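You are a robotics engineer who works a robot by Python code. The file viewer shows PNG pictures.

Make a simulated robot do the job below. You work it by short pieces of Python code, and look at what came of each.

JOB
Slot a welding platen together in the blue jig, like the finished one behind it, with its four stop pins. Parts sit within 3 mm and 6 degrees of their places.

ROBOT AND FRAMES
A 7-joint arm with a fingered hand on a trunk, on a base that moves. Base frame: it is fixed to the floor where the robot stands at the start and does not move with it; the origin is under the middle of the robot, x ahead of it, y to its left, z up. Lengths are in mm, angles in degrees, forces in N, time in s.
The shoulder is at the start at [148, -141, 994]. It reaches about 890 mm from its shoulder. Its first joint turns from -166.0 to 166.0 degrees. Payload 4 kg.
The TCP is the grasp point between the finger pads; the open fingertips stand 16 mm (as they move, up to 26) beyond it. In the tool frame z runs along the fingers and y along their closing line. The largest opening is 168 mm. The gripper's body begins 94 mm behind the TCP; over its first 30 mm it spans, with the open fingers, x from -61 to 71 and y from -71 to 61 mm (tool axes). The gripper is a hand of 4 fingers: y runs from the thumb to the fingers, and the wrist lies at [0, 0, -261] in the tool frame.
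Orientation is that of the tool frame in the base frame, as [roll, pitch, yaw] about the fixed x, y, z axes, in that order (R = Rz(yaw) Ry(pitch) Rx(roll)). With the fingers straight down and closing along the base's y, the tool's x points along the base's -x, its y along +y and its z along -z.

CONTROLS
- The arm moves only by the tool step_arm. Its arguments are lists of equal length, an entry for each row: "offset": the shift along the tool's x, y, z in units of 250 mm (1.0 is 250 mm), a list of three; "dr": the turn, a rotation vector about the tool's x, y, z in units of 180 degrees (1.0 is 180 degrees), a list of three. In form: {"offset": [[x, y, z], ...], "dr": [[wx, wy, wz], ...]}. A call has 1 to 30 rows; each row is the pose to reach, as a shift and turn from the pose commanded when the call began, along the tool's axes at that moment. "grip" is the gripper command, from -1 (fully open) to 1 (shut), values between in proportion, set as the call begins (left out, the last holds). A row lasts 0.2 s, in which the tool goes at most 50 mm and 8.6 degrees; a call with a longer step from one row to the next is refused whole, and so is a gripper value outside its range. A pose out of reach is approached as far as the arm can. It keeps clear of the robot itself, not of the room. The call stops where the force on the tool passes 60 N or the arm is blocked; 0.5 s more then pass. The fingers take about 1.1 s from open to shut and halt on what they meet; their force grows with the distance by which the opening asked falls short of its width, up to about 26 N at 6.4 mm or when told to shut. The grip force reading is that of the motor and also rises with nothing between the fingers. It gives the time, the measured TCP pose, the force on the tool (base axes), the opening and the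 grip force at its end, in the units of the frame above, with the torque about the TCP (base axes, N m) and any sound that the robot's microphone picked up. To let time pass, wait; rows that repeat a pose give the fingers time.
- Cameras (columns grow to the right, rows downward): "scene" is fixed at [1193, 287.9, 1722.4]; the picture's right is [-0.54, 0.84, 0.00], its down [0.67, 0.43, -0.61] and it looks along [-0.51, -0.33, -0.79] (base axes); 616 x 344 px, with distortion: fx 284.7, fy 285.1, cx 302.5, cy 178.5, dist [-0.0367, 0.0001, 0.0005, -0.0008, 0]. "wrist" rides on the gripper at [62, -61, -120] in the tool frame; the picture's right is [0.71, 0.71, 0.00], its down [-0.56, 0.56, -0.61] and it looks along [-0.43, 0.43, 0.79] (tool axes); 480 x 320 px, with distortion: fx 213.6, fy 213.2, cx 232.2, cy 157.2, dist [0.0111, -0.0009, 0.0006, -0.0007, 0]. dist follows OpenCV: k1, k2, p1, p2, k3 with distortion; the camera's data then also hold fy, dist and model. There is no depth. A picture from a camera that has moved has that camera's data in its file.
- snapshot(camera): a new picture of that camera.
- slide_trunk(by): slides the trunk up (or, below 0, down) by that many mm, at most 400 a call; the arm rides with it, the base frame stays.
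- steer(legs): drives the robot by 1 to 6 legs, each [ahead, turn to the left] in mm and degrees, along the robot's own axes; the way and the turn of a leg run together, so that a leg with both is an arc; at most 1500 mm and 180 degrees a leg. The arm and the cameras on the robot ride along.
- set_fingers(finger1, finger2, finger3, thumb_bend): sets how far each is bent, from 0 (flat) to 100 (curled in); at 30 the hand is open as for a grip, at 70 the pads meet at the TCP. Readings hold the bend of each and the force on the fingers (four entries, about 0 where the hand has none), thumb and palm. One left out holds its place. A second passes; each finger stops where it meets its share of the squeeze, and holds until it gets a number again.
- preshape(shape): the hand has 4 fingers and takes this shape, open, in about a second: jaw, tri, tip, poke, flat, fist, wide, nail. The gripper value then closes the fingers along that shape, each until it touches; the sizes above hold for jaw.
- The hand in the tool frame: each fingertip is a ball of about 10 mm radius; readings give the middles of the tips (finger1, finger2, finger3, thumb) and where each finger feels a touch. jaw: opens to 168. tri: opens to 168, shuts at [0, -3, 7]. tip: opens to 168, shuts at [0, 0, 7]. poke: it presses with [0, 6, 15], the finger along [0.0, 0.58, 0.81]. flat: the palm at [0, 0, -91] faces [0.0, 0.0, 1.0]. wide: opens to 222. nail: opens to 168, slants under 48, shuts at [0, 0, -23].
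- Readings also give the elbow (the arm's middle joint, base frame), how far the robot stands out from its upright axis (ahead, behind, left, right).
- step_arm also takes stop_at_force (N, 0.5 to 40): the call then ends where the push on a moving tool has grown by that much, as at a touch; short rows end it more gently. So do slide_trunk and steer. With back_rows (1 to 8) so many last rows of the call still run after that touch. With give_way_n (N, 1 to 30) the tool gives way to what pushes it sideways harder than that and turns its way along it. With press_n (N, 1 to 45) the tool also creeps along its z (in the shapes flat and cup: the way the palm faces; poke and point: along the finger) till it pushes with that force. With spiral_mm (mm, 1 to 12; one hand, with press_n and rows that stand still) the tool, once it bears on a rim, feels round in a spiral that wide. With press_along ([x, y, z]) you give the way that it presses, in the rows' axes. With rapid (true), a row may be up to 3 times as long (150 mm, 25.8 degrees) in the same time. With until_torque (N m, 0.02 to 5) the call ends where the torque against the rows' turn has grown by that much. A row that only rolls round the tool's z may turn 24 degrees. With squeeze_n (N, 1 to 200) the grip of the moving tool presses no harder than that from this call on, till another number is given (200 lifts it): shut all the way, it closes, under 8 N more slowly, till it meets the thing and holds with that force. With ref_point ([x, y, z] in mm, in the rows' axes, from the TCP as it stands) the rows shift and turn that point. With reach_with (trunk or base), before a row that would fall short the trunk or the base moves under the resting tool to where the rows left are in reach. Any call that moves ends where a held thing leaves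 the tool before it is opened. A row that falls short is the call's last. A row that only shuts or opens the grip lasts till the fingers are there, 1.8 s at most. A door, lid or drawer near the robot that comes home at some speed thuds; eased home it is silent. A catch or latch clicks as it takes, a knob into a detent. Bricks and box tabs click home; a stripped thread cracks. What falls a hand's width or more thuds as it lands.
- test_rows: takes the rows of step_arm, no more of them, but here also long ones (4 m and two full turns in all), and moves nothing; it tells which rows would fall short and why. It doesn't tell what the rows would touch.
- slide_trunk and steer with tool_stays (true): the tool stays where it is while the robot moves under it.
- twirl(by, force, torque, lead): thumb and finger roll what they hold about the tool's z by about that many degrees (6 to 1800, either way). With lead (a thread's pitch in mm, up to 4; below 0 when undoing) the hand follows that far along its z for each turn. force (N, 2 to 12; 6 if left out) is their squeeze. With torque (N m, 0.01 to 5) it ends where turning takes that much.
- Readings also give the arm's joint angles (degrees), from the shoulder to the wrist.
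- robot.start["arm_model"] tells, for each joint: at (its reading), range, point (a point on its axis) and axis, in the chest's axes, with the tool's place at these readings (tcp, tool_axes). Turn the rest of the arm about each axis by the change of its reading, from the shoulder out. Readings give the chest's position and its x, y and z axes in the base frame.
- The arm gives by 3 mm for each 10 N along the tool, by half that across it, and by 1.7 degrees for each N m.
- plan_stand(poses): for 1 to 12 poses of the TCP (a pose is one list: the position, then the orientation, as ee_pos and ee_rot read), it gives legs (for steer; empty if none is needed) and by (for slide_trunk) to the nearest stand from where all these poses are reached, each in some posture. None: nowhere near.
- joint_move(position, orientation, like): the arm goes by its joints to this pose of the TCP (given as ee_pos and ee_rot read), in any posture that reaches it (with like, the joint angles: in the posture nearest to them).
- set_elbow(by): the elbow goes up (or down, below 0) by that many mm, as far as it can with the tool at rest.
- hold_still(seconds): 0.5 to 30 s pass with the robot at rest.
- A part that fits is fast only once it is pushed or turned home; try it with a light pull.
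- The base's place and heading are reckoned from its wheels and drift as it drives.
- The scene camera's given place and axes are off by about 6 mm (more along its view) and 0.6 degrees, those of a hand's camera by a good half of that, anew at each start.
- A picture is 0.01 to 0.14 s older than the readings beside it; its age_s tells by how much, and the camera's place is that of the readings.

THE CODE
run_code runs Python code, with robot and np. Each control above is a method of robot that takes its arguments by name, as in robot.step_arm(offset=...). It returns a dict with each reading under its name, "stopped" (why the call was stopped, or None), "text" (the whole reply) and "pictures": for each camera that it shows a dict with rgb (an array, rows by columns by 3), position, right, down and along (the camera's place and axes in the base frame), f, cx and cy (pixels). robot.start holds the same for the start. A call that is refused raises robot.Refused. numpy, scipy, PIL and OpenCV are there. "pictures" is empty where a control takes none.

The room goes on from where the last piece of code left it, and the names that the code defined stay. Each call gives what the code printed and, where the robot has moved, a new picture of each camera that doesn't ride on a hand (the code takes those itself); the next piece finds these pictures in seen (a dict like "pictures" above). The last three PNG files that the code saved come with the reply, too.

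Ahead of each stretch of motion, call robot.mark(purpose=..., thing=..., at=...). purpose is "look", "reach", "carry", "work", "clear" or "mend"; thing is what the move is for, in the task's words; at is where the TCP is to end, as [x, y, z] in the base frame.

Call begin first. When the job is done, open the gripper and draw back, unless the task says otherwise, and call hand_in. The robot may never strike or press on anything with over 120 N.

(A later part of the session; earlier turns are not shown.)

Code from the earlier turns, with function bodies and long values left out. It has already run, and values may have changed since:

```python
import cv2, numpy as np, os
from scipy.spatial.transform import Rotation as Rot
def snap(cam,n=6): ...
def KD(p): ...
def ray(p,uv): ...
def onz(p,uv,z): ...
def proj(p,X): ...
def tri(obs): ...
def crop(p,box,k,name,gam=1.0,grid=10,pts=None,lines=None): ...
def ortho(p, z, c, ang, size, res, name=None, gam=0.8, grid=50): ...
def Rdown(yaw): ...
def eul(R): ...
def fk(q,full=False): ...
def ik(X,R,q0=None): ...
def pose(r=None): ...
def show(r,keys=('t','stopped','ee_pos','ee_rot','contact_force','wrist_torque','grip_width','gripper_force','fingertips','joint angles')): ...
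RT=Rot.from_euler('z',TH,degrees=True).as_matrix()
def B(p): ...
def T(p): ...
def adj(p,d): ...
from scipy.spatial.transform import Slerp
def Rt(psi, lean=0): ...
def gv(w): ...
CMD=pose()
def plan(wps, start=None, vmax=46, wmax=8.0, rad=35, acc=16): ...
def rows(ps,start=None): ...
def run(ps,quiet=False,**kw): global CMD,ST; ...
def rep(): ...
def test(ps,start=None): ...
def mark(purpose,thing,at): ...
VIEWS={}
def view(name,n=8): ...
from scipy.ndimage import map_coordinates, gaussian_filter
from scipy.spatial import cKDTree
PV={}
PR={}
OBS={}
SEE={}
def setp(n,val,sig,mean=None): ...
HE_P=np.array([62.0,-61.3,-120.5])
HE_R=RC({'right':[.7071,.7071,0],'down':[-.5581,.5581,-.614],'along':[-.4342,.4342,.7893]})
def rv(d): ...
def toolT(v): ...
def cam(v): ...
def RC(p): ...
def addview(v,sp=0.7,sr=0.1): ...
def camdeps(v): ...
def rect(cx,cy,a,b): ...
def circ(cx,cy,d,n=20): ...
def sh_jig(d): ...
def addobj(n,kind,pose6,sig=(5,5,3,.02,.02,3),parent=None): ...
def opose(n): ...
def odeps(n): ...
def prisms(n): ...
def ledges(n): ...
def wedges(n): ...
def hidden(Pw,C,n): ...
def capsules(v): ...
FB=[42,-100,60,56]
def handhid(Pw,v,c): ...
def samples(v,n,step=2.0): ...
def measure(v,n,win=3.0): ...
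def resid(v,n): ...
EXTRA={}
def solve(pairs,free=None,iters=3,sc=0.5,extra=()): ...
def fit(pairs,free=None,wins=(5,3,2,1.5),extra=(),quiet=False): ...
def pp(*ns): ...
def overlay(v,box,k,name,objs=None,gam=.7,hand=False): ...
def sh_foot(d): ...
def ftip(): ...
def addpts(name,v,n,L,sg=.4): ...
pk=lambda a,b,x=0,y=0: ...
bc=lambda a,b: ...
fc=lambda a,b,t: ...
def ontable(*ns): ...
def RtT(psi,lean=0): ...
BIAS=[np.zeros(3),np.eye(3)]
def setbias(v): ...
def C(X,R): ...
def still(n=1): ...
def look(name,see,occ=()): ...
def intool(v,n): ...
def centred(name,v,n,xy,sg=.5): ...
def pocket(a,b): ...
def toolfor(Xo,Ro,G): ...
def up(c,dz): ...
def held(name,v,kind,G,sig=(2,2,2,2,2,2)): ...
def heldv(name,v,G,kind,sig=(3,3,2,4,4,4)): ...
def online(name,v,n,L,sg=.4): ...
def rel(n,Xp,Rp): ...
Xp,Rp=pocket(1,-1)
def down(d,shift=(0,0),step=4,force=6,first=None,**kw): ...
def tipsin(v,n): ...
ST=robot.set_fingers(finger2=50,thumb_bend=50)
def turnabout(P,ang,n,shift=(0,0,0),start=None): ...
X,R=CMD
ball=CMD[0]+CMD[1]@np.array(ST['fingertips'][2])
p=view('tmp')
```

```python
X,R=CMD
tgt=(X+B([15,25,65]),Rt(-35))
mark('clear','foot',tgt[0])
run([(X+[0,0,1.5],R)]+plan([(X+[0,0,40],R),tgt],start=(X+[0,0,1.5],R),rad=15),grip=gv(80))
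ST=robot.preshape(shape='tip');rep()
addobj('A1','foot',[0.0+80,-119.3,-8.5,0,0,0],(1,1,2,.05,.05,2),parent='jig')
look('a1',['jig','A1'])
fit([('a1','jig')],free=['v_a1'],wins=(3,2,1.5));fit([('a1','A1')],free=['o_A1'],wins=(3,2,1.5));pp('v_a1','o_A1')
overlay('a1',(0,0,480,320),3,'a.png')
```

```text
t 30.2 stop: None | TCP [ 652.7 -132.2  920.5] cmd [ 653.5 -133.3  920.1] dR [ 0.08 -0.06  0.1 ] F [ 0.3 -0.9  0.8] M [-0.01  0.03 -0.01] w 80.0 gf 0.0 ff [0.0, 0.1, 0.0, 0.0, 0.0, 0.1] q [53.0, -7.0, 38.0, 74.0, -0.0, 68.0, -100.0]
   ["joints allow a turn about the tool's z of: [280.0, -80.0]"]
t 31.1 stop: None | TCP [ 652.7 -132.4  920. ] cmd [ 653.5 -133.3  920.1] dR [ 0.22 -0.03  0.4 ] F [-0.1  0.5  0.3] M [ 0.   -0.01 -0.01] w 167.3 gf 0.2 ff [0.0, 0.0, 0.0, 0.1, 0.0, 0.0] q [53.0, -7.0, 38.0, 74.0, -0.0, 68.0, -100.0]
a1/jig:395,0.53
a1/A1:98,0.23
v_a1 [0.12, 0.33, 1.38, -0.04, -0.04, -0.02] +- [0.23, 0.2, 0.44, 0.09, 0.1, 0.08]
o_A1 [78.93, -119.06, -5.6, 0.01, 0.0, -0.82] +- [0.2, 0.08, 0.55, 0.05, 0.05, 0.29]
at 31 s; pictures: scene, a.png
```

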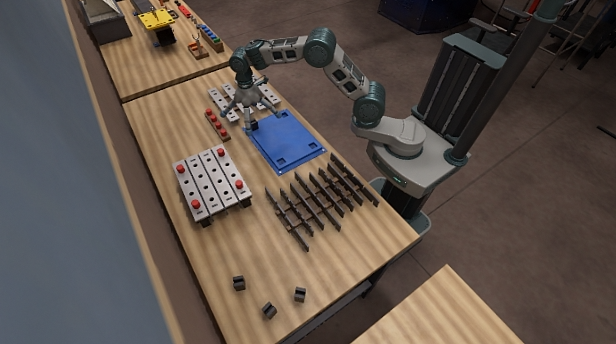

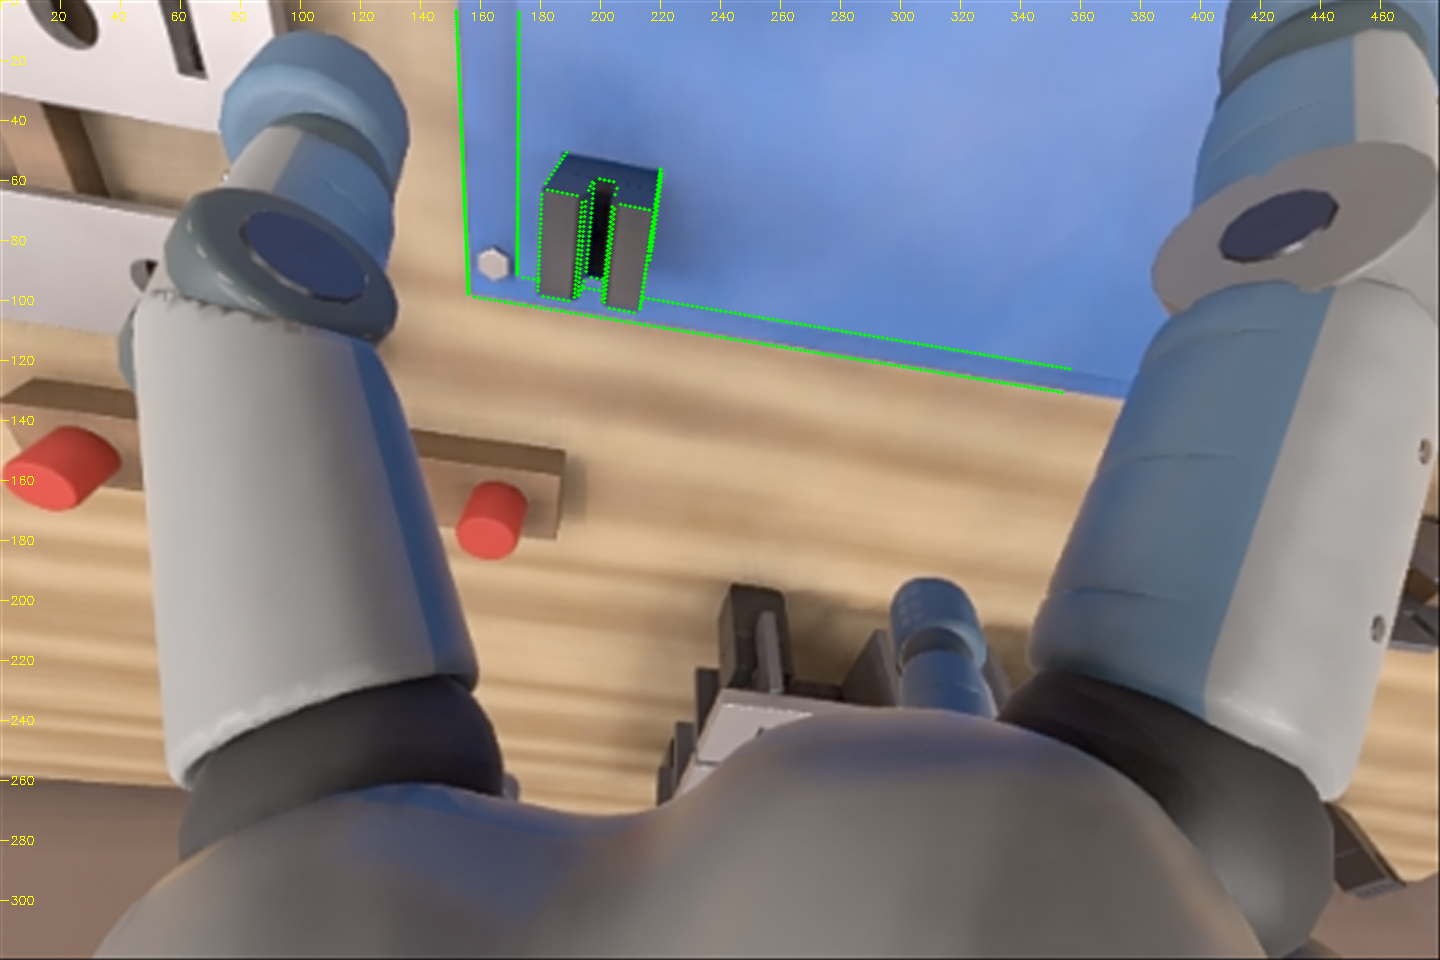

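```python
src=open('lib.py').read()
i=src.index('def measure');j=src.index('GAM=1.0')
newm=r'''def measure(v,n,win=3.0):
    ei,tt,q,tg=samples(v,n);p=VIEWS[v]
    if len(q)==0:OBS.pop((v,n),None);return
    nr=np.c_[-tg[:,1],tg[:,0]];k=np.ones(len(q),bool)
    for i,j in cKDTree(q).query_pairs(2.8):
        if ei[i]!=ei[j] and abs(tg[i]@tg[j])>.97:
            dd=abs((q[i]-q[j])@nr[i])
            if .5<dd<2.4:k[i]=k[j]=False
            elif dd<=.5:k[i if ei[i]>ei[j] else j]=False
    if 'Y' not in p:p['Y']=spline_filter(p['rgb']@[.299,.587,.114],3,mode='nearest')
    s=np.arange(-win-1,win+1.01,.25);pr=0
    for o in(-.8,0,.8):
        Z=q[:,None]+nr[:,None]*s[None,:,None]+tg[:,None]*o
        pr=pr+map_coordinates(p['Y'],[Z[...,1],Z[...,0]],order=3,mode='nearest',prefilter=False)/3
    g=np.abs(pr[:,4:]-pr[:,:-4]);s=s[2:-2]
    pk=(g[:,1:-1]>=g[:,:-2])&(g[:,1:-1]>g[:,2:]);sc=np.where(pk,np.minimum(g[:,1:-1],30)*np.exp(-.5*(s[1:-1]/(win*.6))**2),0)
    j=sc.argmax(1)+1;I=np.arange(len(q));k&=(sc.max(1)>0)&(g[I,j]>2.5)
    den=g[I,j-1]-2*g[I,j]+g[I,j+1];off=s[j]+.125*(g[I,j-1]-g[I,j+1])/np.where(np.abs(den)<1e-12,-1,den)
    w=np.clip(g[I,j]/14,0,1);sg=np.sign((pr[:,4:]-pr[:,:-4])[I,j])
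    OBS[(v,n)]=dict(ei=ei[k],t=tt[k],m=(q+nr*off[:,None])[k],n=nr[k],w=w[k],sg=sg[k],g=g[I,j][k])
'''
from scipy.ndimage import spline_filter
exec(newm)
def sh_jig(d):
    pu,pv,pw,dep,tu,tv,bu,bv,hb=d
    return [([rect(0,0,tu,tv)]+[rect(a*pu/2,b*pv/2,pw,pw) for a in(-1,1) for b in(-1,1)],(0,1,2),-dep,0),([rect(0,0,bu,bv)],(0,1,2),-dep-hb,-dep)]
EXTRA['dep']=(['d_jig'],lambda:np.array([(PV['d_jig'][3]-9.5)/1.5,(PV['d_jig'][8]-4.3)/.6]))
EXTRA['seat']=(['d_jig','o_A1'],lambda:np.array([(PV['o_A1'][2]+PV['d_jig'][3])/.1]))
EX=['tips','tab','c1','dep','seat']
PR['d_jig'][1][8]=3
ALL=[(v,n) for v in SEE for n in SEE[v]]
fit(ALL,wins=(3,2,1.5),extra=EX+['p9']);pp('he','scene','o_jig','d_jig','o_F1','d_foot','o_A1')
for v in VIEWS:
    if 'nom' in VIEWS[v]:
        X,R=toolT(v);p=VIEWS[v];Rc=RC(p).T@HE_R;Xc=p['position']-Rc@HE_P
        print(v,np.round(PV['v_'+v],2),'ee',np.round(T(p['tool'][0])-X,1),'cam',np.round(T(Xc)-X,1),'cmd',np.round(T(p['cmd'][0])-X,1))
def eres(v,n,m=5):
    o=OBS[(v,n)];r=resid(v,n);E=ledges(n)
    for e in np.unique(o['ei']):
        k=o['ei']==e
        if k.sum()>m:print(v,np.round(E[e]).astype(int).tolist(),k.sum(),np.round(np.median(r[k]),2),np.round(np.median(o['g'][k]*o['sg'][k]),1))
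for v in['a1','f1u','w1','f1q']:eres(v,'jig')
overlay('a1',(140,20,390,150),6,'a.png',gam=1)
```

```text
s0/jig:73,0.20 s0/F1:12,0.20 s0/F2:16,0.10 s0/F3:15,0.13 s0/F4:17,0.05 w1/jig:306,0.09 w1/F2:18,0.15 w1/F3:7,0.05 w1/F4:16,0.18 f1h/jig:160,0.24 f1h/F1:103,0.13 f1g/F1:172,0.12 f1g/jig:153,0.07 f1q/jig:362,0.08 f1q/F1h:93,0.15 f1r/jig:382,0.07 f1r/F1r:94,0.19 f1s/jig:389,0.09 f1s/F1s:75,0.14 f1t/jig:403,0.07 f1t/F1t:109,0.15 f1u/jig:434,0.09 f1u/F1u:154,0.18 a1/jig:375,0.15 a1/A1:76,0.21
he [-4.2, -3.65, -2.43, -0.3, 0.23, 0.02] +- [0.44, 0.46, 0.9, 0.08, 0.09, 0.11]
scene [8.66, 10.82, 5.64, 0.77, -0.22, -0.2] +- [3.36, 2.93, 3.31, 0.16, 0.19, 0.13]
o_jig [554.51, -49.97, 822.92, -0.0, 0.0, 0.1] +- [0.5, 0.45, 0.79, 0.02, 0.02, 0.11]
d_jig [161.15, 239.31, 31.14, 13.15, 216.87, 298.46, 246.66, 338.19, 3.38] +- [0.39, 0.51, 0.14, 0.27, 0.51, 0.56, 0.54, 0.61, 0.45]
o_F1 [754.29, 68.16, 806.42, 0.0, -0.0, -47.73] +- [0.54, 0.48, 0.79, 0.02, 0.02, 0.22]
d_foot [29.59, 52.04, 7.09, 20.11, 1.69, 1.51] +- [0.11, 0.35, 0.13, 0.27, 0.11, 0.16]
o_A1 [80.99, -120.11, -13.11, 0.0, 0.0, -0.55] +- [0.27, 0.29, 0.28, 0.05, 0.05, 0.29]
w1 [-0.04 -0.13 -0.77 -0.1   0.09 -0.03] ee [-0.3  0.4 -0.1] cam [ 0.4 -0.1  1.6] cmd [-0.3  0.4 -0.1]
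f1h [-0.33 -0.79 -0.35 -0.04  0.04  0.08] ee [-0.1  0.9  0.9] cam [ 0.8  0.7 -0.2] cmd [ 1.5  1.  -0.2]
f1g [-0.6  -0.65 -0.74 -0.01  0.03 -0.02] ee [0.3 1.2 0.5] cam [0.9 0.1 1. ] cmd [1.2 1.2 1.4]
f1c [0. 0. 0. 0. 0. 0.] ee [-0.3  0.6 -0.2] cam [ 0.3 -0.6  0.2] cmd [0.4 0.3 0.7]
f1p [0. 0. 0. 0. 0. 0.] ee [0.3 0.1 0.1] cam [-0.3 -0.1 -0.1] cmd [1.9 0.3 0.8]
f1q [ 0.18 -0.23  0.63  0.09  0.02  0.03] ee [-0.1  0.1 -0.2] cam [-0.3  0.4 -1.1] cmd [1.4 0.2 0.3]
f1r [-0.39  0.77 -0.35  0.01 -0.   -0.01] ee [ 0.4 -0.4  0.4] cam [ 0.4 -1.2  0.3] cmd [ 1.   0.9 -0.5]
f1s [ 0.01  0.52  0.49  0.05  0.01 -0.03] ee [ 0.5 -0.3  0.5] cam [-0.5 -0.8 -1.5] cmd [ 0.5 -0.3  0.5]
f1t [-0.03  0.43  0.58  0.06 -0.03 -0.01] ee [ 0.6 -0.   1. ] cam [-0.5 -0.8 -2.2] cmd [ 3.2 -0.1  2.9]
f1u [ 0.42  0.13  0.77  0.04 -0.03  0.  ] ee [-0.7  0.3 -0.3] cam [-0.1 -0.6 -1.2] cmd [-0.1 -0.5  2.3]
a1 [ 0.52 -0.29 -0.31 -0.02 -0.02  0.01] ee [-0.9  0.8  1.2] cam [-0.1 -0.2 -0.6] cmd [-0.1 -0.2  1.3]
a1 [[-108, -149, 0], [108, -149, 0]] 87 0.19 -9.3
a1 [[108, -149, 0], [108, 149, 0]] 69 -0.08 -9.9
a1 [[96, -104, -13], [65, -104, -13]] 13 0.18 17.3
a1 [[65, -104, 0], [65, -135, 0]] 15 -0.08 39.2
a1 [[-123, -169, -13], [123, -169, -13]] 95 0.13 39.3
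a1 [[123, -169, -13], [123, 169, -13]] 94 0.03 27.5
f1u [[-108, -149, -13], [108, -149, -13]] 118 -0.08 11.4
f1u [[-108, -149, 0], [108, -149, 0]] 127 0.08 -25.9
f1u [[108, -149, 0], [108, 149, 0]] 16 -0.56 5.7
f1u [[108, 149, 0], [-108, 149, 0]] 22 0.03 41.8
f1u [[65, -135, 0], [96, -135, 0]] 17 0.01 12.5
f1u [[65, -104, 0], [65, -135, 0]] 16 0.01 43.0
f1u [[-123, -169, -17], [123, -169, -17]] 84 0.02 28.0
f1u [[123, -169, -13], [123, 169, -13]] 29 0.14 26.9
w1 [[108, -149, 0], [108, 149, 0]] 46 -0.12 -8.3
w1 [[108, 149, 0], [-108, 149, 0]] 59 0.07 -18.1
w1 [[-108, 149, 0], [-108, -149, 0]] 14 0.29 -14.6
w1 [[-65, 104, -13], [-65, 135, -13]] 8 -1.09 34.7
w1 [[-96, 135, -13], [-96, 104, -13]] 8 -0.12 36.6
w1 [[-96, 104, 0], [-65, 104, 0]] 9 -0.01 29.3
w1 [[96, 104, -13], [96, 135, -13]] 7 -0.09 -35.6
w1 [[65, 104, 0], [96, 104, 0]] 6 0.04 29.5
w1 [[96, 104, 0], [96, 135, 0]] 7 0.19 58.7
w1 [[65, 135, 0], [65, 104, 0]] 7 -0.03 29.9
w1 [[123, -169, -13], [123, 169, -13]] 54 0.02 49.2
w1 [[123, 169, -13], [-123, 169, -13]] 64 -0.04 37.0
w1 [[-123, 169, -13], [-123, -169, -13]] 17 -0.26 29.5
f1q [[-108, -149, -13], [108, -149, -13]] 92 -0.02 12.0
f1q [[-108, -149, 0], [108, -149, 0]] 103 0.09 -30.7
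f1q [[108, 149, 0], [-108, 149, 0]] 35 0.11 42.0
f1q [[65, -135, 0], [96, -135, 0]] 13 0.06 29.9
f1q [[65, -104, 0], [65, -135, 0]] 14 -0.01 38.3
f1q [[-123, -169, -17], [123, -169, -17]] 102 0.09 34.1
at 31 s; pictures: a.png
```

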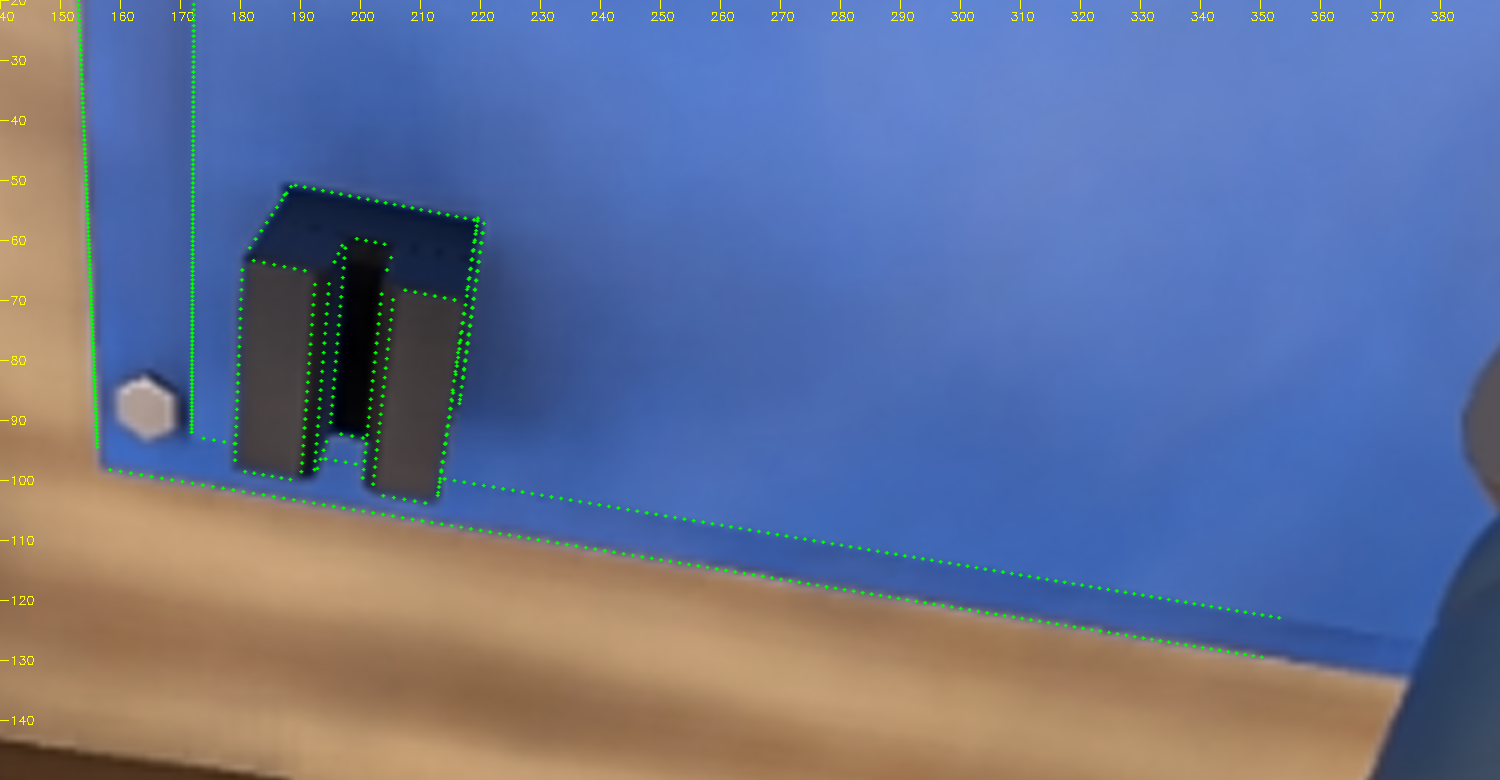

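```python
PR['d_foot'][1][0]=2;PR['scene'][1][:3]=12
for n in('F1h','F1r','F1s','F1t','F1u'):PR['o_'+n][1][:]=5;PR['o_'+n][0][:]=PV['o_'+n]
PR['o_A1'][1][2]=10
fit(ALL,wins=(1.5,1.5),extra=EX,quiet=True);pp('he','scene','o_jig','d_jig','o_F1','d_foot','o_A1','o_F2','o_F3','o_F4')
setbias('a1')
f=PV['o_F3'];ztop=f[2]+PV['d_foot'][1]
h=C([f[0],f[1],ztop+32],RtT(f[5]))
ps=plan([C([720,100,945],RtT(-38)),C([f[0]-15,f[1]-45,935],RtT(f[5])),h],rad=45);print(len(ps));test(ps)
mark('reach','foot',h[0]-[0,0,37])
run(ps,grip=gv(52),squeeze_n=14);print(ST['fingertips'])
look('f3h',['F3','F2','F4'])
fit([('f3h','F3')],free=['o_F3'],wins=(8,5,3,2,1.5),extra=['tab']);pp('o_F3')
overlay('f3h',(0,0,480,320),3,'a.png')
```

```text
he [-3.66, -4.15, -2.57, -0.34, 0.25, -0.01] +- [0.47, 0.5, 1.47, 0.08, 0.09, 0.12]
scene [12.71, 15.74, 8.33, 0.73, -0.06, -0.19] +- [4.4, 3.54, 4.32, 0.2, 0.23, 0.14]
o_jig [553.81, -49.91, 822.61, -0.0, 0.0, 0.14] +- [0.54, 0.47, 1.46, 0.02, 0.02, 0.11]
d_jig [161.45, 239.99, 31.28, 13.4, 217.32, 299.26, 247.3, 339.05, 3.69] +- [0.39, 0.53, 0.14, 0.28, 0.52, 0.59, 0.56, 0.65, 0.47]
o_F1 [754.47, 68.5, 805.56, 0.0, -0.0, -47.67] +- [0.58, 0.49, 1.48, 0.02, 0.02, 0.23]
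d_foot [29.84, 52.09, 7.14, 20.2, 1.71, 1.51] +- [0.12, 0.36, 0.13, 0.27, 0.11, 0.16]
o_A1 [81.24, -120.44, -13.38, -0.0, 0.0, -0.58] +- [0.27, 0.3, 0.29, 0.05, 0.05, 0.29]
o_F2 [1002.44, 429.49, 805.54, -0.0, -0.0, -22.4] +- [1.62, 1.47, 1.48, 0.02, 0.02, 1.44]
o_F3 [864.25, 562.12, 805.52, 0.0, -0.0, -44.95] +- [1.71, 1.68, 1.48, 0.02, 0.02, 1.67]
o_F4 [963.79, 549.94, 805.53, 0.0, 0.0, 14.42] +- [1.8, 1.71, 1.48, 0.02, 0.02, 1.65]
bias [ 0.05 -0.02 -0.98] [ 0.17 -0.06  0.39]
19
test: every row is in reach
fingertips at the last pose, as now bent (base frame): [[972.0, 282.0, 900.0], [1101.0, 205.0, 885.0], [1059.0, 60.0, 901.0], [929.0, 139.0, 885.0]]
t 35.6 stop: None | TCP [860.7 562.5 892. ] cmd [864.2 562.1 890.6] dR [0.1  0.01 0.04] F [1.1 1.5 0.3] M [ 0.02 -0.02 -0.02] w 51.9 gf 0.1 ff [0.0, 0.2, 0.1, 0.0, 0.0, 0.1] q [-9.0, -14.0, 53.0, 54.0, 0.0, 73.0, -22.0]
   ["joints allow a turn about the tool's z of: [200.0, -150.0]"]
[[123.9, 0.0, -12.3], [0.1, 35.0, 7.0], [-125.0, 0.6, -12.9], [0.0, -35.3, 7.0]]
f3h/F3:141,0.12
o_F3 [865.51, 564.04, 805.54, 0.0, 0.0, -46.02] +- [0.09, 0.06, 0.1, 0.02, 0.02, 0.27]
at 36 s; pictures: scene, a.png
```

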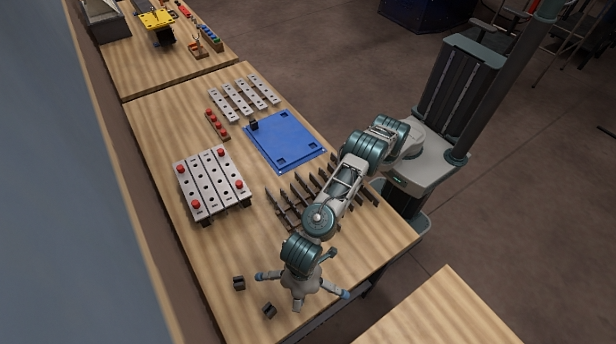

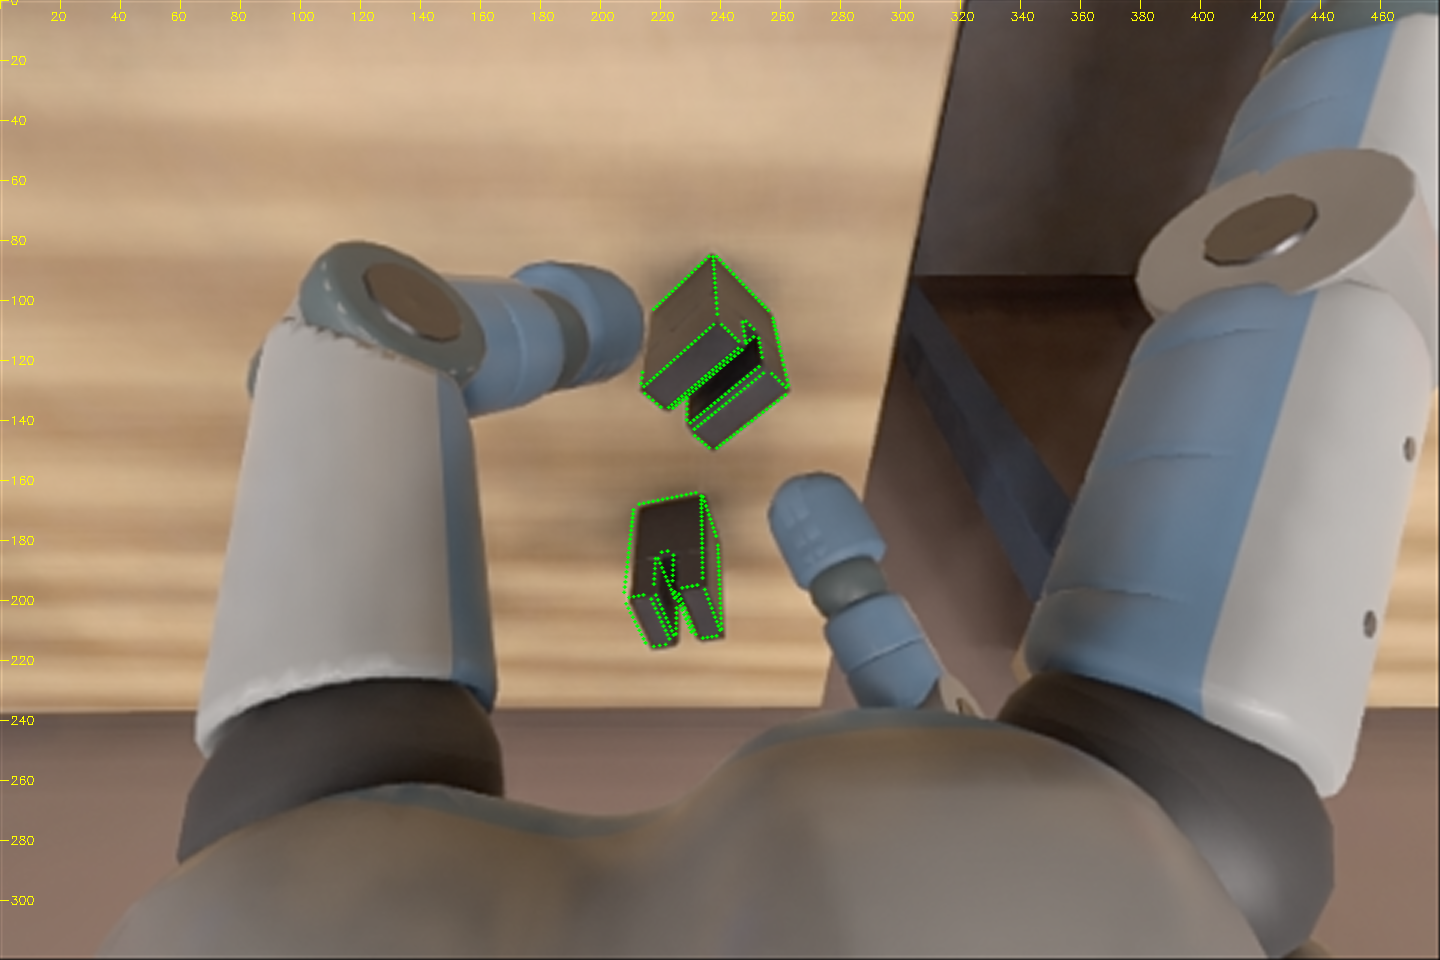

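```python
fit([('f3h','F4')],free=['o_F4'],wins=(3,2,1.5),extra=['tab']);pp('o_F4')
setbias('f3h');f=PV['o_F3'];R=RtT(f[5]);ztop=f[2]+PV['d_foot'][1]
run(plan([C([f[0],f[1],ztop+18],R),C([f[0],f[1],ztop-6],R)],rad=8))
look('f3g',['F3','F4']);fit([('f3g','F3'),('f3g','F4')],free=['v_f3g'],wins=(3,2,1.5));G=intool('f3g','F3');print(np.round(G[0],2))
run(still(),grip=1,squeeze_n=16);print(ST['fingertips'])
assert 20<ST['grip_width']<31
Xp,Rp=pocket(1,1);h=C(*toolfor(Xp+[0,0,7],Rp,G))
ps=plan([up(CMD,75),up(h,55),h],rad=35);print(len(ps))
mark('carry','foot',up(h,-20)[0])
run(ps);print(ST['fingertips'])
look('f3p',['jig','F3p','A1']);heldv('F3p','f3p',G,'foot',(2,2,2,3,3,3))
overlay('f3p',(0,0,480,320),3,'a.png')
```

```text
f3h/F4:105,0.14
o_F4 [965.27, 551.61, 805.55, 0.0, 0.0, 13.49] +- [0.2, 0.07, 0.1, 0.02, 0.02, 0.33]
bias [-4.05  0.72  0.57] [ 0.07 -0.    0.13]
t 36.6 stop: None | TCP [866.3 564.6 851.3] cmd [869.6 563.3 851.1] dR [-0.14  0.07  0.35] F [0.8 0.9 0.3] M [-0.02  0.02 -0.02] w 51.9 gf 0.0 ff [0.0, 0.1, 0.0, 0.0, 0.1, 0.0] q [-10.0, -13.0, 58.0, 53.0, 0.0, 69.0, -22.0]
   ["joints allow a turn about the tool's z of: [200.0, -150.0]"]
f3g/F3:179,0.14 f3g/F4:133,0.13
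[-0.46 -1.44 45.71]
t 38.5 stop: None | TCP [866.6 565.  850.5] cmd [869.6 563.3 851.1] dR [-0.14  0.07  0.35] F [-0.1 -0.8 -0.3] M [-0.04  0.    0.02] w 26.3 gf 16.1 ff [0.1, 14.5, 0.0, 0.0, 15.3, 0.1] q [-9.0, -13.0, 58.0, 53.0, 0.0, 69.0, -22.0]
   ['mean force: [-0.5, -0.12, 0.04]', 'touch: [-, [-0.2, 15.2, 6.3], -, [0.4, -15.1, 6.0]]', "joints allow a turn about the tool's z of: [200.0, -150.0]"]
[[112.3, 0.4, -3.8], [0.5, 21.6, 5.4], [-111.5, -0.5, -2.4], [0.9, -21.9, 5.5]]
17
t 42.3 stop: None | TCP [636.6  69.9 873.6] cmd [637.8  71.2 874.7] dR [-0.12 -0.02  0.29] F [-1.2  0.5 -4. ] M [0.   0.02 0.02] w 26.3 gf 16.0 ff [0.1, 14.9, 0.0, 0.1, 15.0, 0.0] q [51.0, -28.0, 16.0, 119.0, 0.0, 44.0, -114.0]
   ['touch: [-, [0.4, 14.8, 6.0], -, [-0.2, -15.4, 6.1]]', "joints allow a turn about the tool's z of: [310.0, -60.0]"]
[[97.3, -0.4, 5.4], [0.5, 21.6, 5.4], [-97.0, -0.1, 5.2], [0.9, -21.9, 5.5]]
at 42 s; pictures: scene, a.png
```

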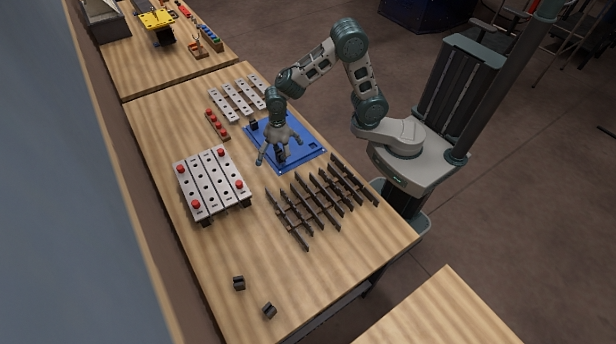

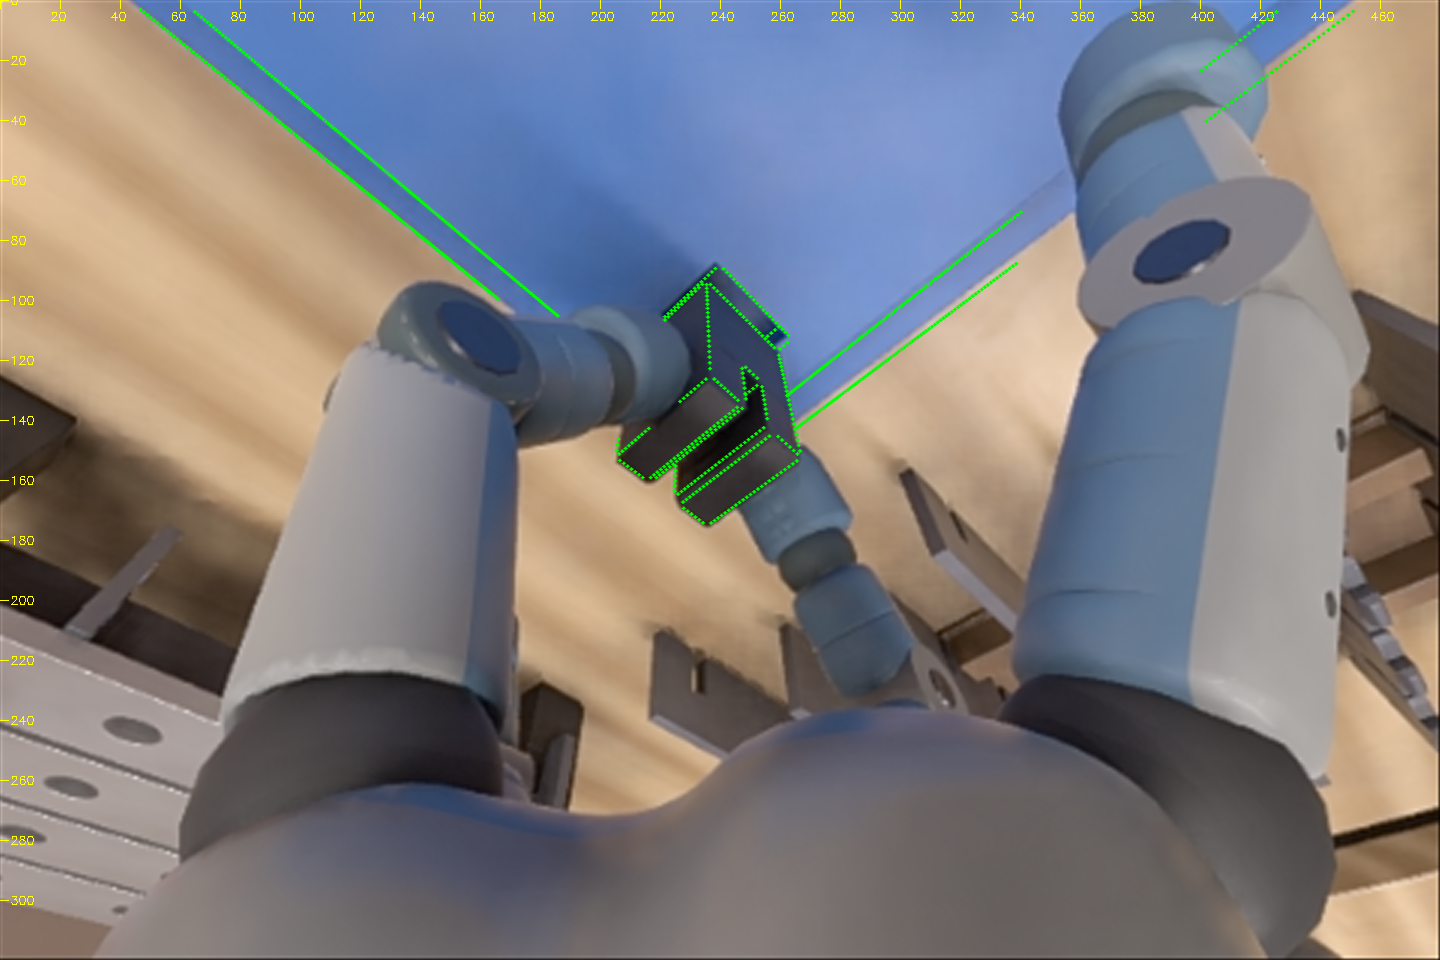

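```python
def setbias(v):
    global CMD
    X,R=toolT(v);print('cmd drift',np.round(X-T(CMD[0]),2),np.round(Rot.from_matrix(R@(RT.T@CMD[1]).T).as_rotvec(degrees=True),2))
    CMD=(B(X),RT@R);BIAS[0]=np.zeros(3);BIAS[1]=np.eye(3)
def capsules(v):
    X,R=toolT(v);out=[]
    for i,tip in enumerate(np.array(VIEWS[v]['st']['fingertips'])):
        e=np.array([[1,0,0],[0,1,0],[-1,0,0],[0,-1,0.]][i]);r=tip@e
        base=e*FB[0]+[0,0,FB[1]];dv=np.array([r-FB[0],tip[2]-FB[1]]);D=np.linalg.norm(dv);a=(FB[2]**2-FB[3]**2+D*D)/(2*D);h=np.sqrt(max(FB[2]**2-a*a,0));k=dv/D*a+np.array([dv[1],-dv[0]])/D*h
        kn=base+e*k[0]+[0,0,k[1]]
        out+=[(X+R@tip,X+R@kn,12.),(X+R@kn,X+R@base,15.)]
    return out
m=np.zeros((320,480),np.uint8);m[:70,352:430]=1;VIEWS['f3p']['mask']=m
fit([('f3p','jig')],free=['v_f3p'],wins=(5,3,2,1.5));fit([('f3p','F3p')],free=['o_F3p'],wins=(3,2,1.5));pp('v_f3p','o_F3p');rel('F3p',Xp,Rp)
centred('c3','f3p','F3p',(None,-.15))
ALL=[(v,n) for v in SEE for n in SEE[v]]
fit(ALL,wins=(1.5,),extra=EX,quiet=True);pp('he','o_jig','d_jig','d_foot','v_f3p','o_F3p');Xp,Rp=pocket(1,1);rel('F3p',Xp,Rp);print(tipsin('f3p','F3p'))
overlay('f3p',(180,60,310,190),9,'a.png',gam=.55)
```

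```text
f3p/jig:382,0.17
f3p/F3p:159,0.14
v_f3p [-0.52, 1.03, 1.45, 0.09, 0.04, -0.1] +- [0.18, 0.21, 0.35, 0.09, 0.09, 0.07]
o_F3p [-0.09, -1.06, 45.51, -180.26, -1.43, -179.93] +- [0.16, 0.2, 0.3, 0.21, 0.2, 0.23]
offset [2.62 0.01 6.84] tilt [-0.56  1.37  0.26]
he [-3.83, -3.85, -3.05, -0.24, 0.31, 0.01] +- [0.41, 0.42, 1.21, 0.06, 0.07, 0.07]
o_jig [553.86, -49.9, 822.43, -0.01, 0.0, 0.13] +- [0.46, 0.41, 1.21, 0.02, 0.02, 0.07]
d_jig [161.63, 239.94, 31.29, 13.64, 218.04, 299.17, 247.8, 339.13, 3.7] +- [0.36, 0.4, 0.12, 0.22, 0.44, 0.44, 0.47, 0.49, 0.43]
d_foot [29.86, 52.7, 7.05, 20.04, 1.81, 1.43] +- [0.08, 0.23, 0.09, 0.18, 0.09, 0.12]
v_f3p [-0.42, 0.93, 1.11, 0.08, 0.03, -0.07] +- [0.33, 0.39, 0.43, 0.09, 0.09, 0.07]
o_F3p [-0.25, -0.85, 45.91, -180.16, -1.33, -179.95] +- [0.37, 0.39, 1.17, 0.22, 0.21, 0.24]
offset [2.74 0.14 6.3 ] tilt [-0.46  1.26  0.31]
[[-98.5, 0.3, 38.2], [-1.7, 22.3, 40.5], [95.8, 0.7, 42.9], [-2.1, -21.2, 40.3]]
at 42 s; pictures: a.png
```

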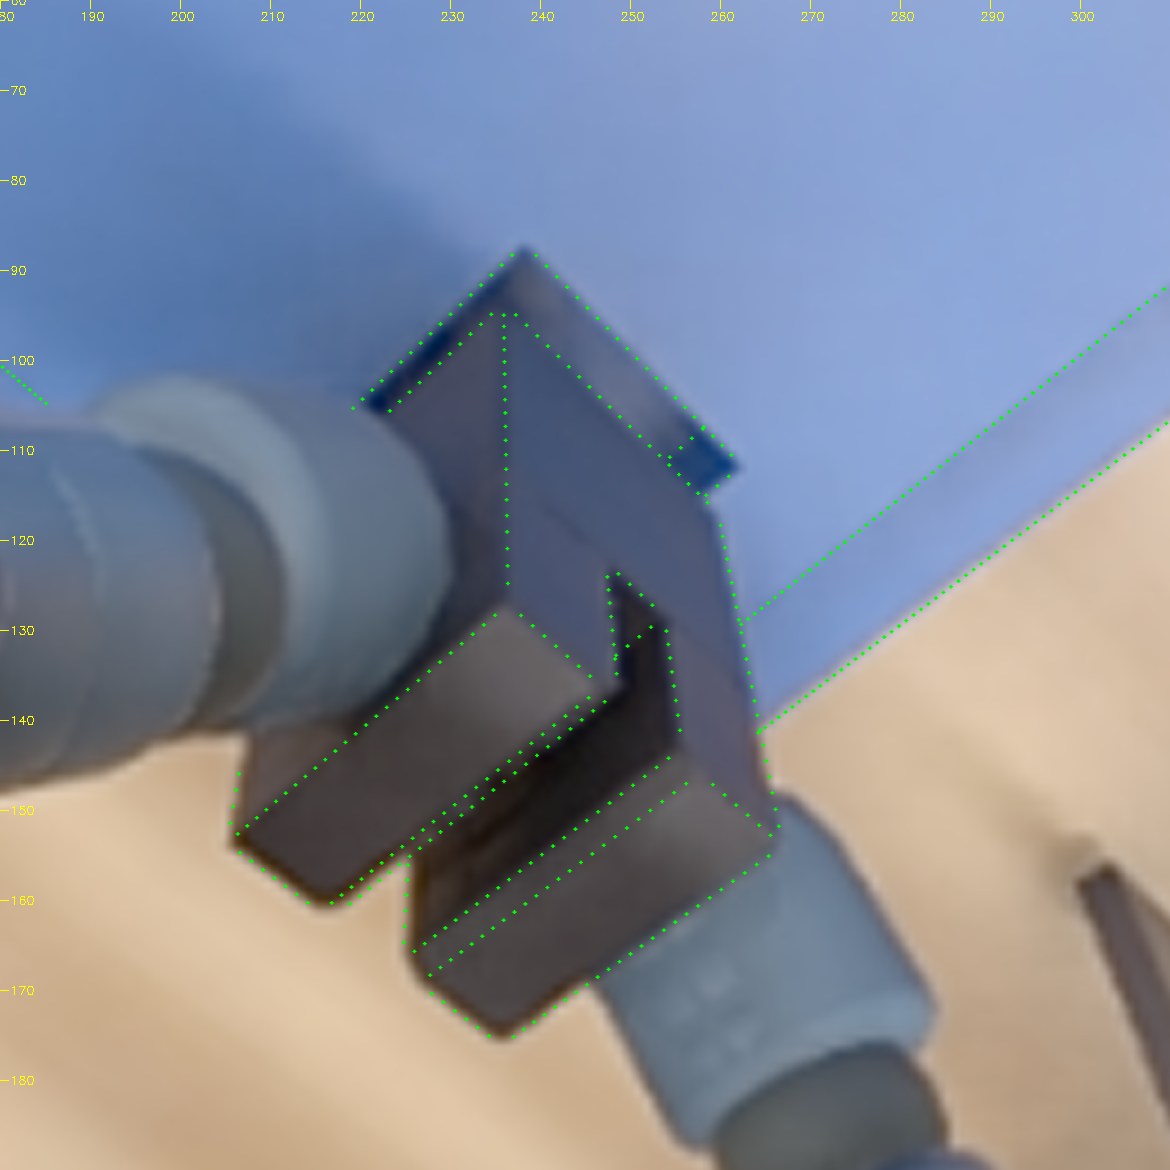

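```python
def insert(v,n,Xp,Rp,h0,depth,force=6,step=5,extra=3,**kw):
    # bring held n to h0 above Xp (pose Rp), then straight down by h0+depth+extra
    setbias(v);G=intool(v,n);a=C(*toolfor(Xp+[0,0,h0],Rp,G));X,R=CMD
    L=max(np.linalg.norm(a[0]-X),np.degrees(Rot.from_matrix(a[1]@R.T).magnitude())*3);m=max(int(np.ceil(L/step)),1);sl=Slerp([0,1],Rot.from_matrix([R,a[1]]))
    ps=[(X+(a[0]-X)*(i+1)/m,sl((i+1)/m).as_matrix()) for i in range(m)]
    D=h0+depth+extra;k=int(np.ceil((D-1)/step));ps+=[up(a,-1)]+[up(a,-1-(D-1)*(i+1)/k) for i in range(k)]
    run(ps,stop_at_force=force,**kw);print('seat expected at TCP z',round(a[0][2]-h0-depth,1));return G
G=insert('f3p','F3p',Xp,Rp,3,13)
look('f3s',['jig','F3s']);VIEWS['f3s']['mask']=m;heldv('F3s','f3s',G,'foot',(2,2,2,3,3,3))
fit([('f3s','jig')],free=['v_f3s'],wins=(4,3,2,1.5));fit([('f3s','F3s')],free=['o_F3s'],wins=(3,2,1.5));pp('v_f3s','o_F3s');rel('F3s',Xp,Rp)
overlay('f3s',(180,60,310,190),9,'a.png',gam=.55)
```

```text
cmd drift [-0.93  0.31 -0.13] [-0.02  0.03  0.19]
t 44.5 stop: stopped in row 7: the force on the tool changed by as much as was asked; the commanded pose now lies on the row's line, as far along as the tool got | TCP [633.3  72.1 856.4] cmd [633.3  72.1 856.4] dR [0. 0. 0.] F [ 0.6 -1.8 -2.2] M [-0.01  0.03  0.01] w 26.8 gf 16.1 ff [0.0, 15.4, 0.0, 0.1, 16.0, 0.0] q [52.0, -27.0, 18.0, 122.0, -1.0, 39.0, -113.0]
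   ['touch: [-, [0.1, 14.5, 5.6], -, [-0.5, -14.8, 6.2]]', "joints allow a turn about the tool's z of: [310.0, -60.0]", "stopped in row 7: the force on the tool changed by as much as was asked; the commanded pose now lies on the row's line, as far along as the tool got"]
seat expected at TCP z 855.3
f3s/jig:362,0.12
f3s/F3s:129,0.11
v_f3s [-0.33, 0.06, 0.2, 0.03, -0.03, 0.03] +- [0.17, 0.2, 0.3, 0.08, 0.09, 0.06]
o_F3s [0.03, -0.74, 45.7, 180.06, -1.75, -180.04] +- [0.32, 0.44, 0.34, 0.4, 0.32, 0.23]
offset [ -0.25   0.9  -12.03] tilt [ 0.2   0.06 -0.07]
at 44 s; pictures: scene, a.png
```

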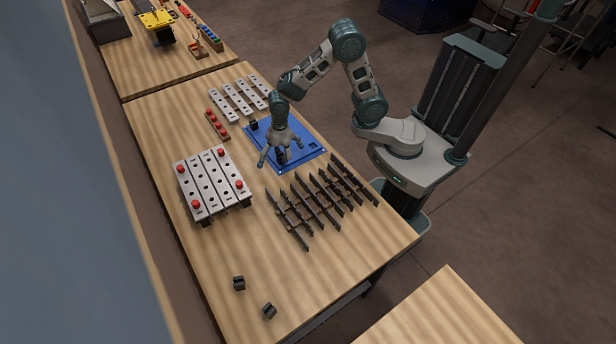

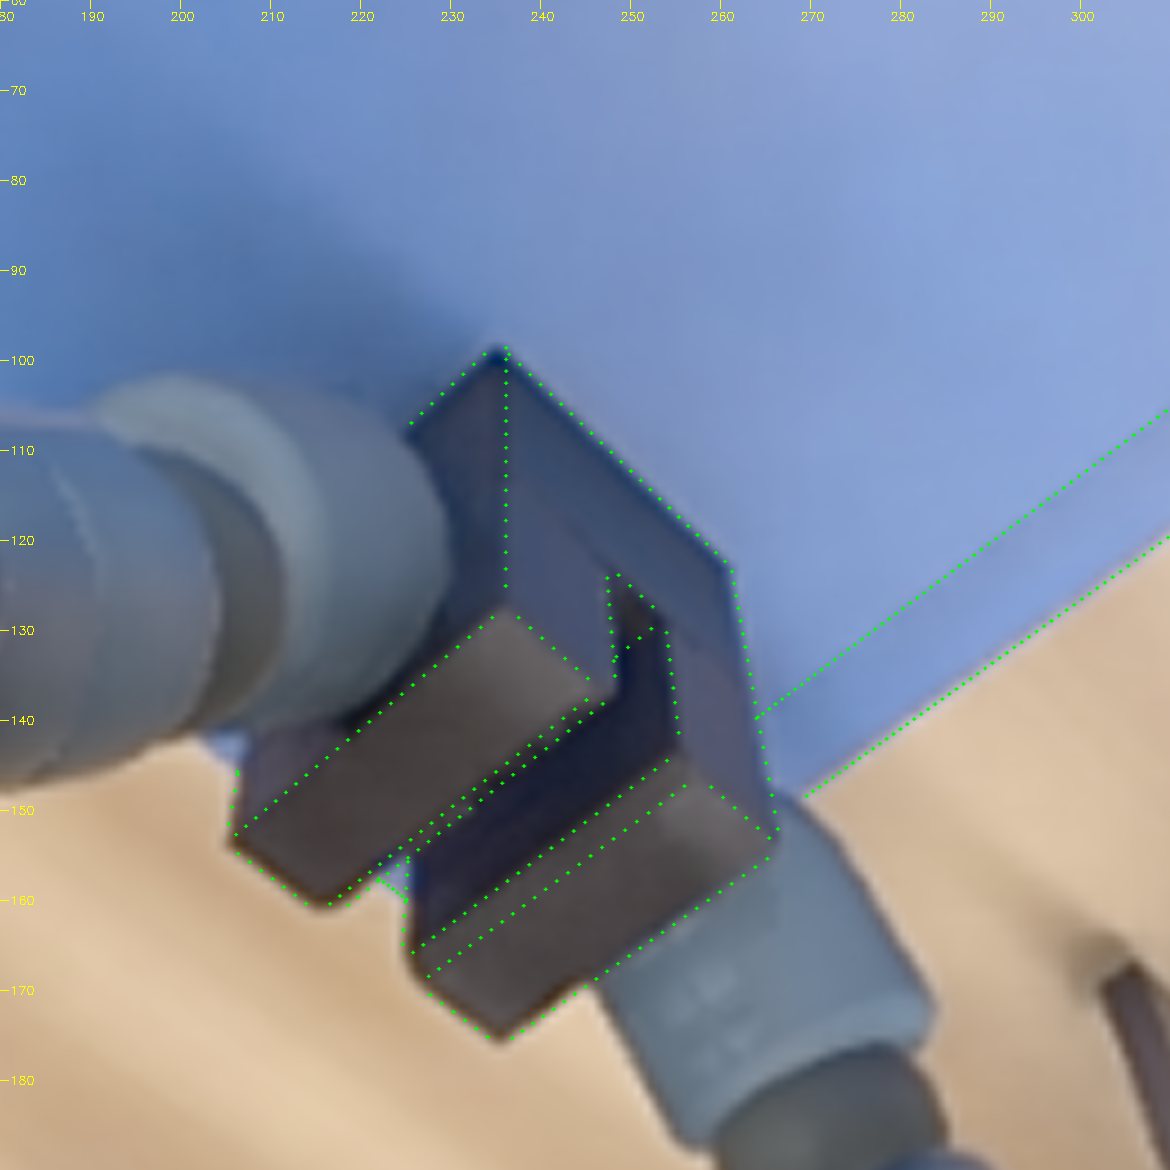

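```python
EXTRA['dep']=(['d_jig'],lambda:np.array([(PV['d_jig'][3]-12.1)/.4,(PV['d_jig'][8]-5)/.4]))
addobj('A3','foot',[80.8,120.5,-12,0,0,0],(1,1,2,.05,.05,2),parent='jig')
setbias('f3s')
print(PV['o_F2'],PV['o_F4'])
for n in('F2','F4'):
    f=PV['o_'+n]
    for lean in(12,14,16,18,20,22):
        R=RtT(f[5],lean);P=np.array([f[0],f[1],f[2]+44])-R@[0,0,7]
        r=robot.test_rows(**rows([C([700,250,950],RtT(0,lean/2)),C(P-R@[0,0,40],R),C(P,R)]))
        print(n,lean,r['text'][:260].replace('\n',' | '))
```

```text
cmd drift [-0.48 -0.28 -0.34] [0.04 0.01 0.02]
[ 1.00379478e+03  4.30268173e+02  8.05093550e+02 -2.78973818e-04
 -2.30537460e-04 -2.23902846e+01] [9.64952964e+02 5.51000311e+02 8.05116507e+02 6.69884532e-04
 1.92199093e-04 1.34579945e+01]
F2 12 would fall short: row 2, 3 (row 2: the arm can't take that pose from this posture; short by 29.0 mm and 2.0 degrees; no clear posture reaches the last pose from here; it does with the base 100.0 mm ahead and 0.0 to the left; it does with the tool turned by [10
F2 14 would fall short: row 2, 3 (row 2: the arm can't take that pose from this posture; short by 19.0 mm and 1.0 degrees; no clear posture reaches the last pose from here; it does with the base 100.0 mm ahead and 0.0 to the left; it does with the tool turned by [10
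F2 16 would fall short: row 2, 3 (row 2: the arm can't take that pose from this posture; short by 10.0 mm and 1.0 degrees; no clear posture reaches the last pose from here; it does with the base 100.0 mm ahead and 0.0 to the left; it does with the tool turned by [10
F2 18 would fall short: row 3 (row 3: the arm can't take that pose from this posture; short by 10.0 mm and 0.0 degrees; no clear posture reaches the last pose from here; it does with the base 100.0 mm ahead and 0.0 to the left; it does with the tool turned by [10.0,
F2 20 every row is in reach | fingertips at the last pose, as now bent (base frame): [[1028.0, 60.0, 817.0], [1107.0, 9.0, 849.0], [1155.0, -71.0, 882.0], [1076.0, -21.0, 849.0]]
F2 22 every row is in reach | fingertips at the last pose, as now bent (base frame): [[1028.0, 59.0, 814.0], [1107.0, 9.0, 849.0], [1154.0, -70.0, 886.0], [1076.0, -21.0, 849.0]]
F4 12 every row is in reach | fingertips at the last pose, as now bent (base frame): [[1010.0, 136.0, 830.0], [1107.0, 141.0, 849.0], [1197.0, 103.0, 870.0], [1100.0, 98.0, 849.0]]
F4 14 every row is in reach | fingertips at the last pose, as now bent (base frame): [[1011.0, 136.0, 827.0], [1107.0, 141.0, 849.0], [1196.0, 104.0, 873.0], [1100.0, 98.0, 849.0]]
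F4 16 every row is in reach | fingertips at the last pose, as now bent (base frame): [[1012.0, 136.0, 824.0], [1107.0, 141.0, 849.0], [1195.0, 104.0, 877.0], [1100.0, 98.0, 849.0]]
F4 18 every row is in reach | fingertips at the last pose, as now bent (base frame): [[1013.0, 136.0, 820.0], [1107.0, 141.0, 849.0], [1194.0, 104.0, 880.0], [1100.0, 98.0, 849.0]]
F4 20 every row is in reach | fingertips at the last pose, as now bent (base frame): [[1014.0, 136.0, 817.0], [1107.0, 141.0, 849.0], [1193.0, 104.0, 883.0], [1100.0, 98.0, 849.0]]
F4 22 every row is in reach | fingertips at the last pose, as now bent (base frame): [[1015.0, 136.0, 814.0], [1107.0, 141.0, 849.0], [1192.0, 104.0, 886.0], [1100.0, 98.0, 849.0]]
at 44 s; pictures: scene
```

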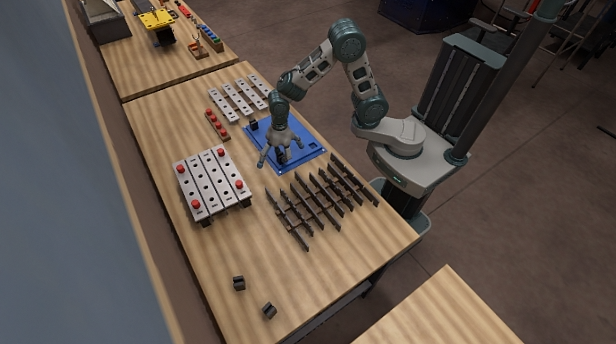

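```python
def leave(wps,w,lift=40,rad=30,hold=1.0,**kw):
    # open while rising, then flow on through wps
    X,R=CMD;s0=(X+[0,0,hold],R)
    ps=[s0]+plan([(X+[0,0,lift],R)]+list(wps),start=s0,rad=rad)
    return ps
def footpose(n,lean,dz=0,pad=44):
    f=PV['o_'+n];R=RtT(f[5],lean);return C(np.array([f[0],f[1],f[2]+pad+dz])-R@[0,0,7],R)
h=footpose('F4',14,30)
ps=leave([C([720,230,940],RtT(5,5)),up(h,40),h],52,lift=60,rad=30);print(len(ps));test(ps)
mark('clear','foot',up(CMD,30)[0]);run(ps[:1],grip=gv(52),quiet=True)
mark('reach','foot',footpose('F4',14)[0]);run(ps[1:]);print(ST['fingertips'])
look('f4h',['F4','F2'])
fit([('f4h','F4')],free=['v_f4h'],wins=(5,3,2,1.5));pp('v_f4h')
overlay('f4h',(0,0,480,320),3,'a.png')
```

```text
18
test: every row is in reach
fingertips at the last pose, as now bent (base frame): [[1011.0, 136.0, 857.0], [1108.0, 141.0, 879.0], [1196.0, 104.0, 903.0], [1100.0, 98.0, 879.0]]
t 50.0 stop: None | TCP [961.9 552.7 884.2] cmd [963.3 550.6 885.9] dR [0.02 0.31 0.37] F [-0.2 -0.4 -0.4] M [-0.01  0.01  0.  ] w 53.3 gf 0.2 ff [0.0, 0.0, 0.0, 0.0, 0.1, 0.0] q [-9.0, -10.0, 68.0, 30.0, 3.0, 68.0, -88.0]
   ["joints allow a turn about the tool's z of: [260.0, -80.0]"]
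[[124.0, -0.6, -12.2], [0.2, 35.8, 7.2], [-124.2, 0.1, -12.6], [0.0, -35.9, 5.3]]
f4h/F4:164,0.12
v_f4h [-0.13, -0.34, 0.15, -0.03, 0.01, -0.01] +- [0.16, 0.2, 0.29, 0.09, 0.09, 0.09]
at 50 s; pictures: scene, a.png
```

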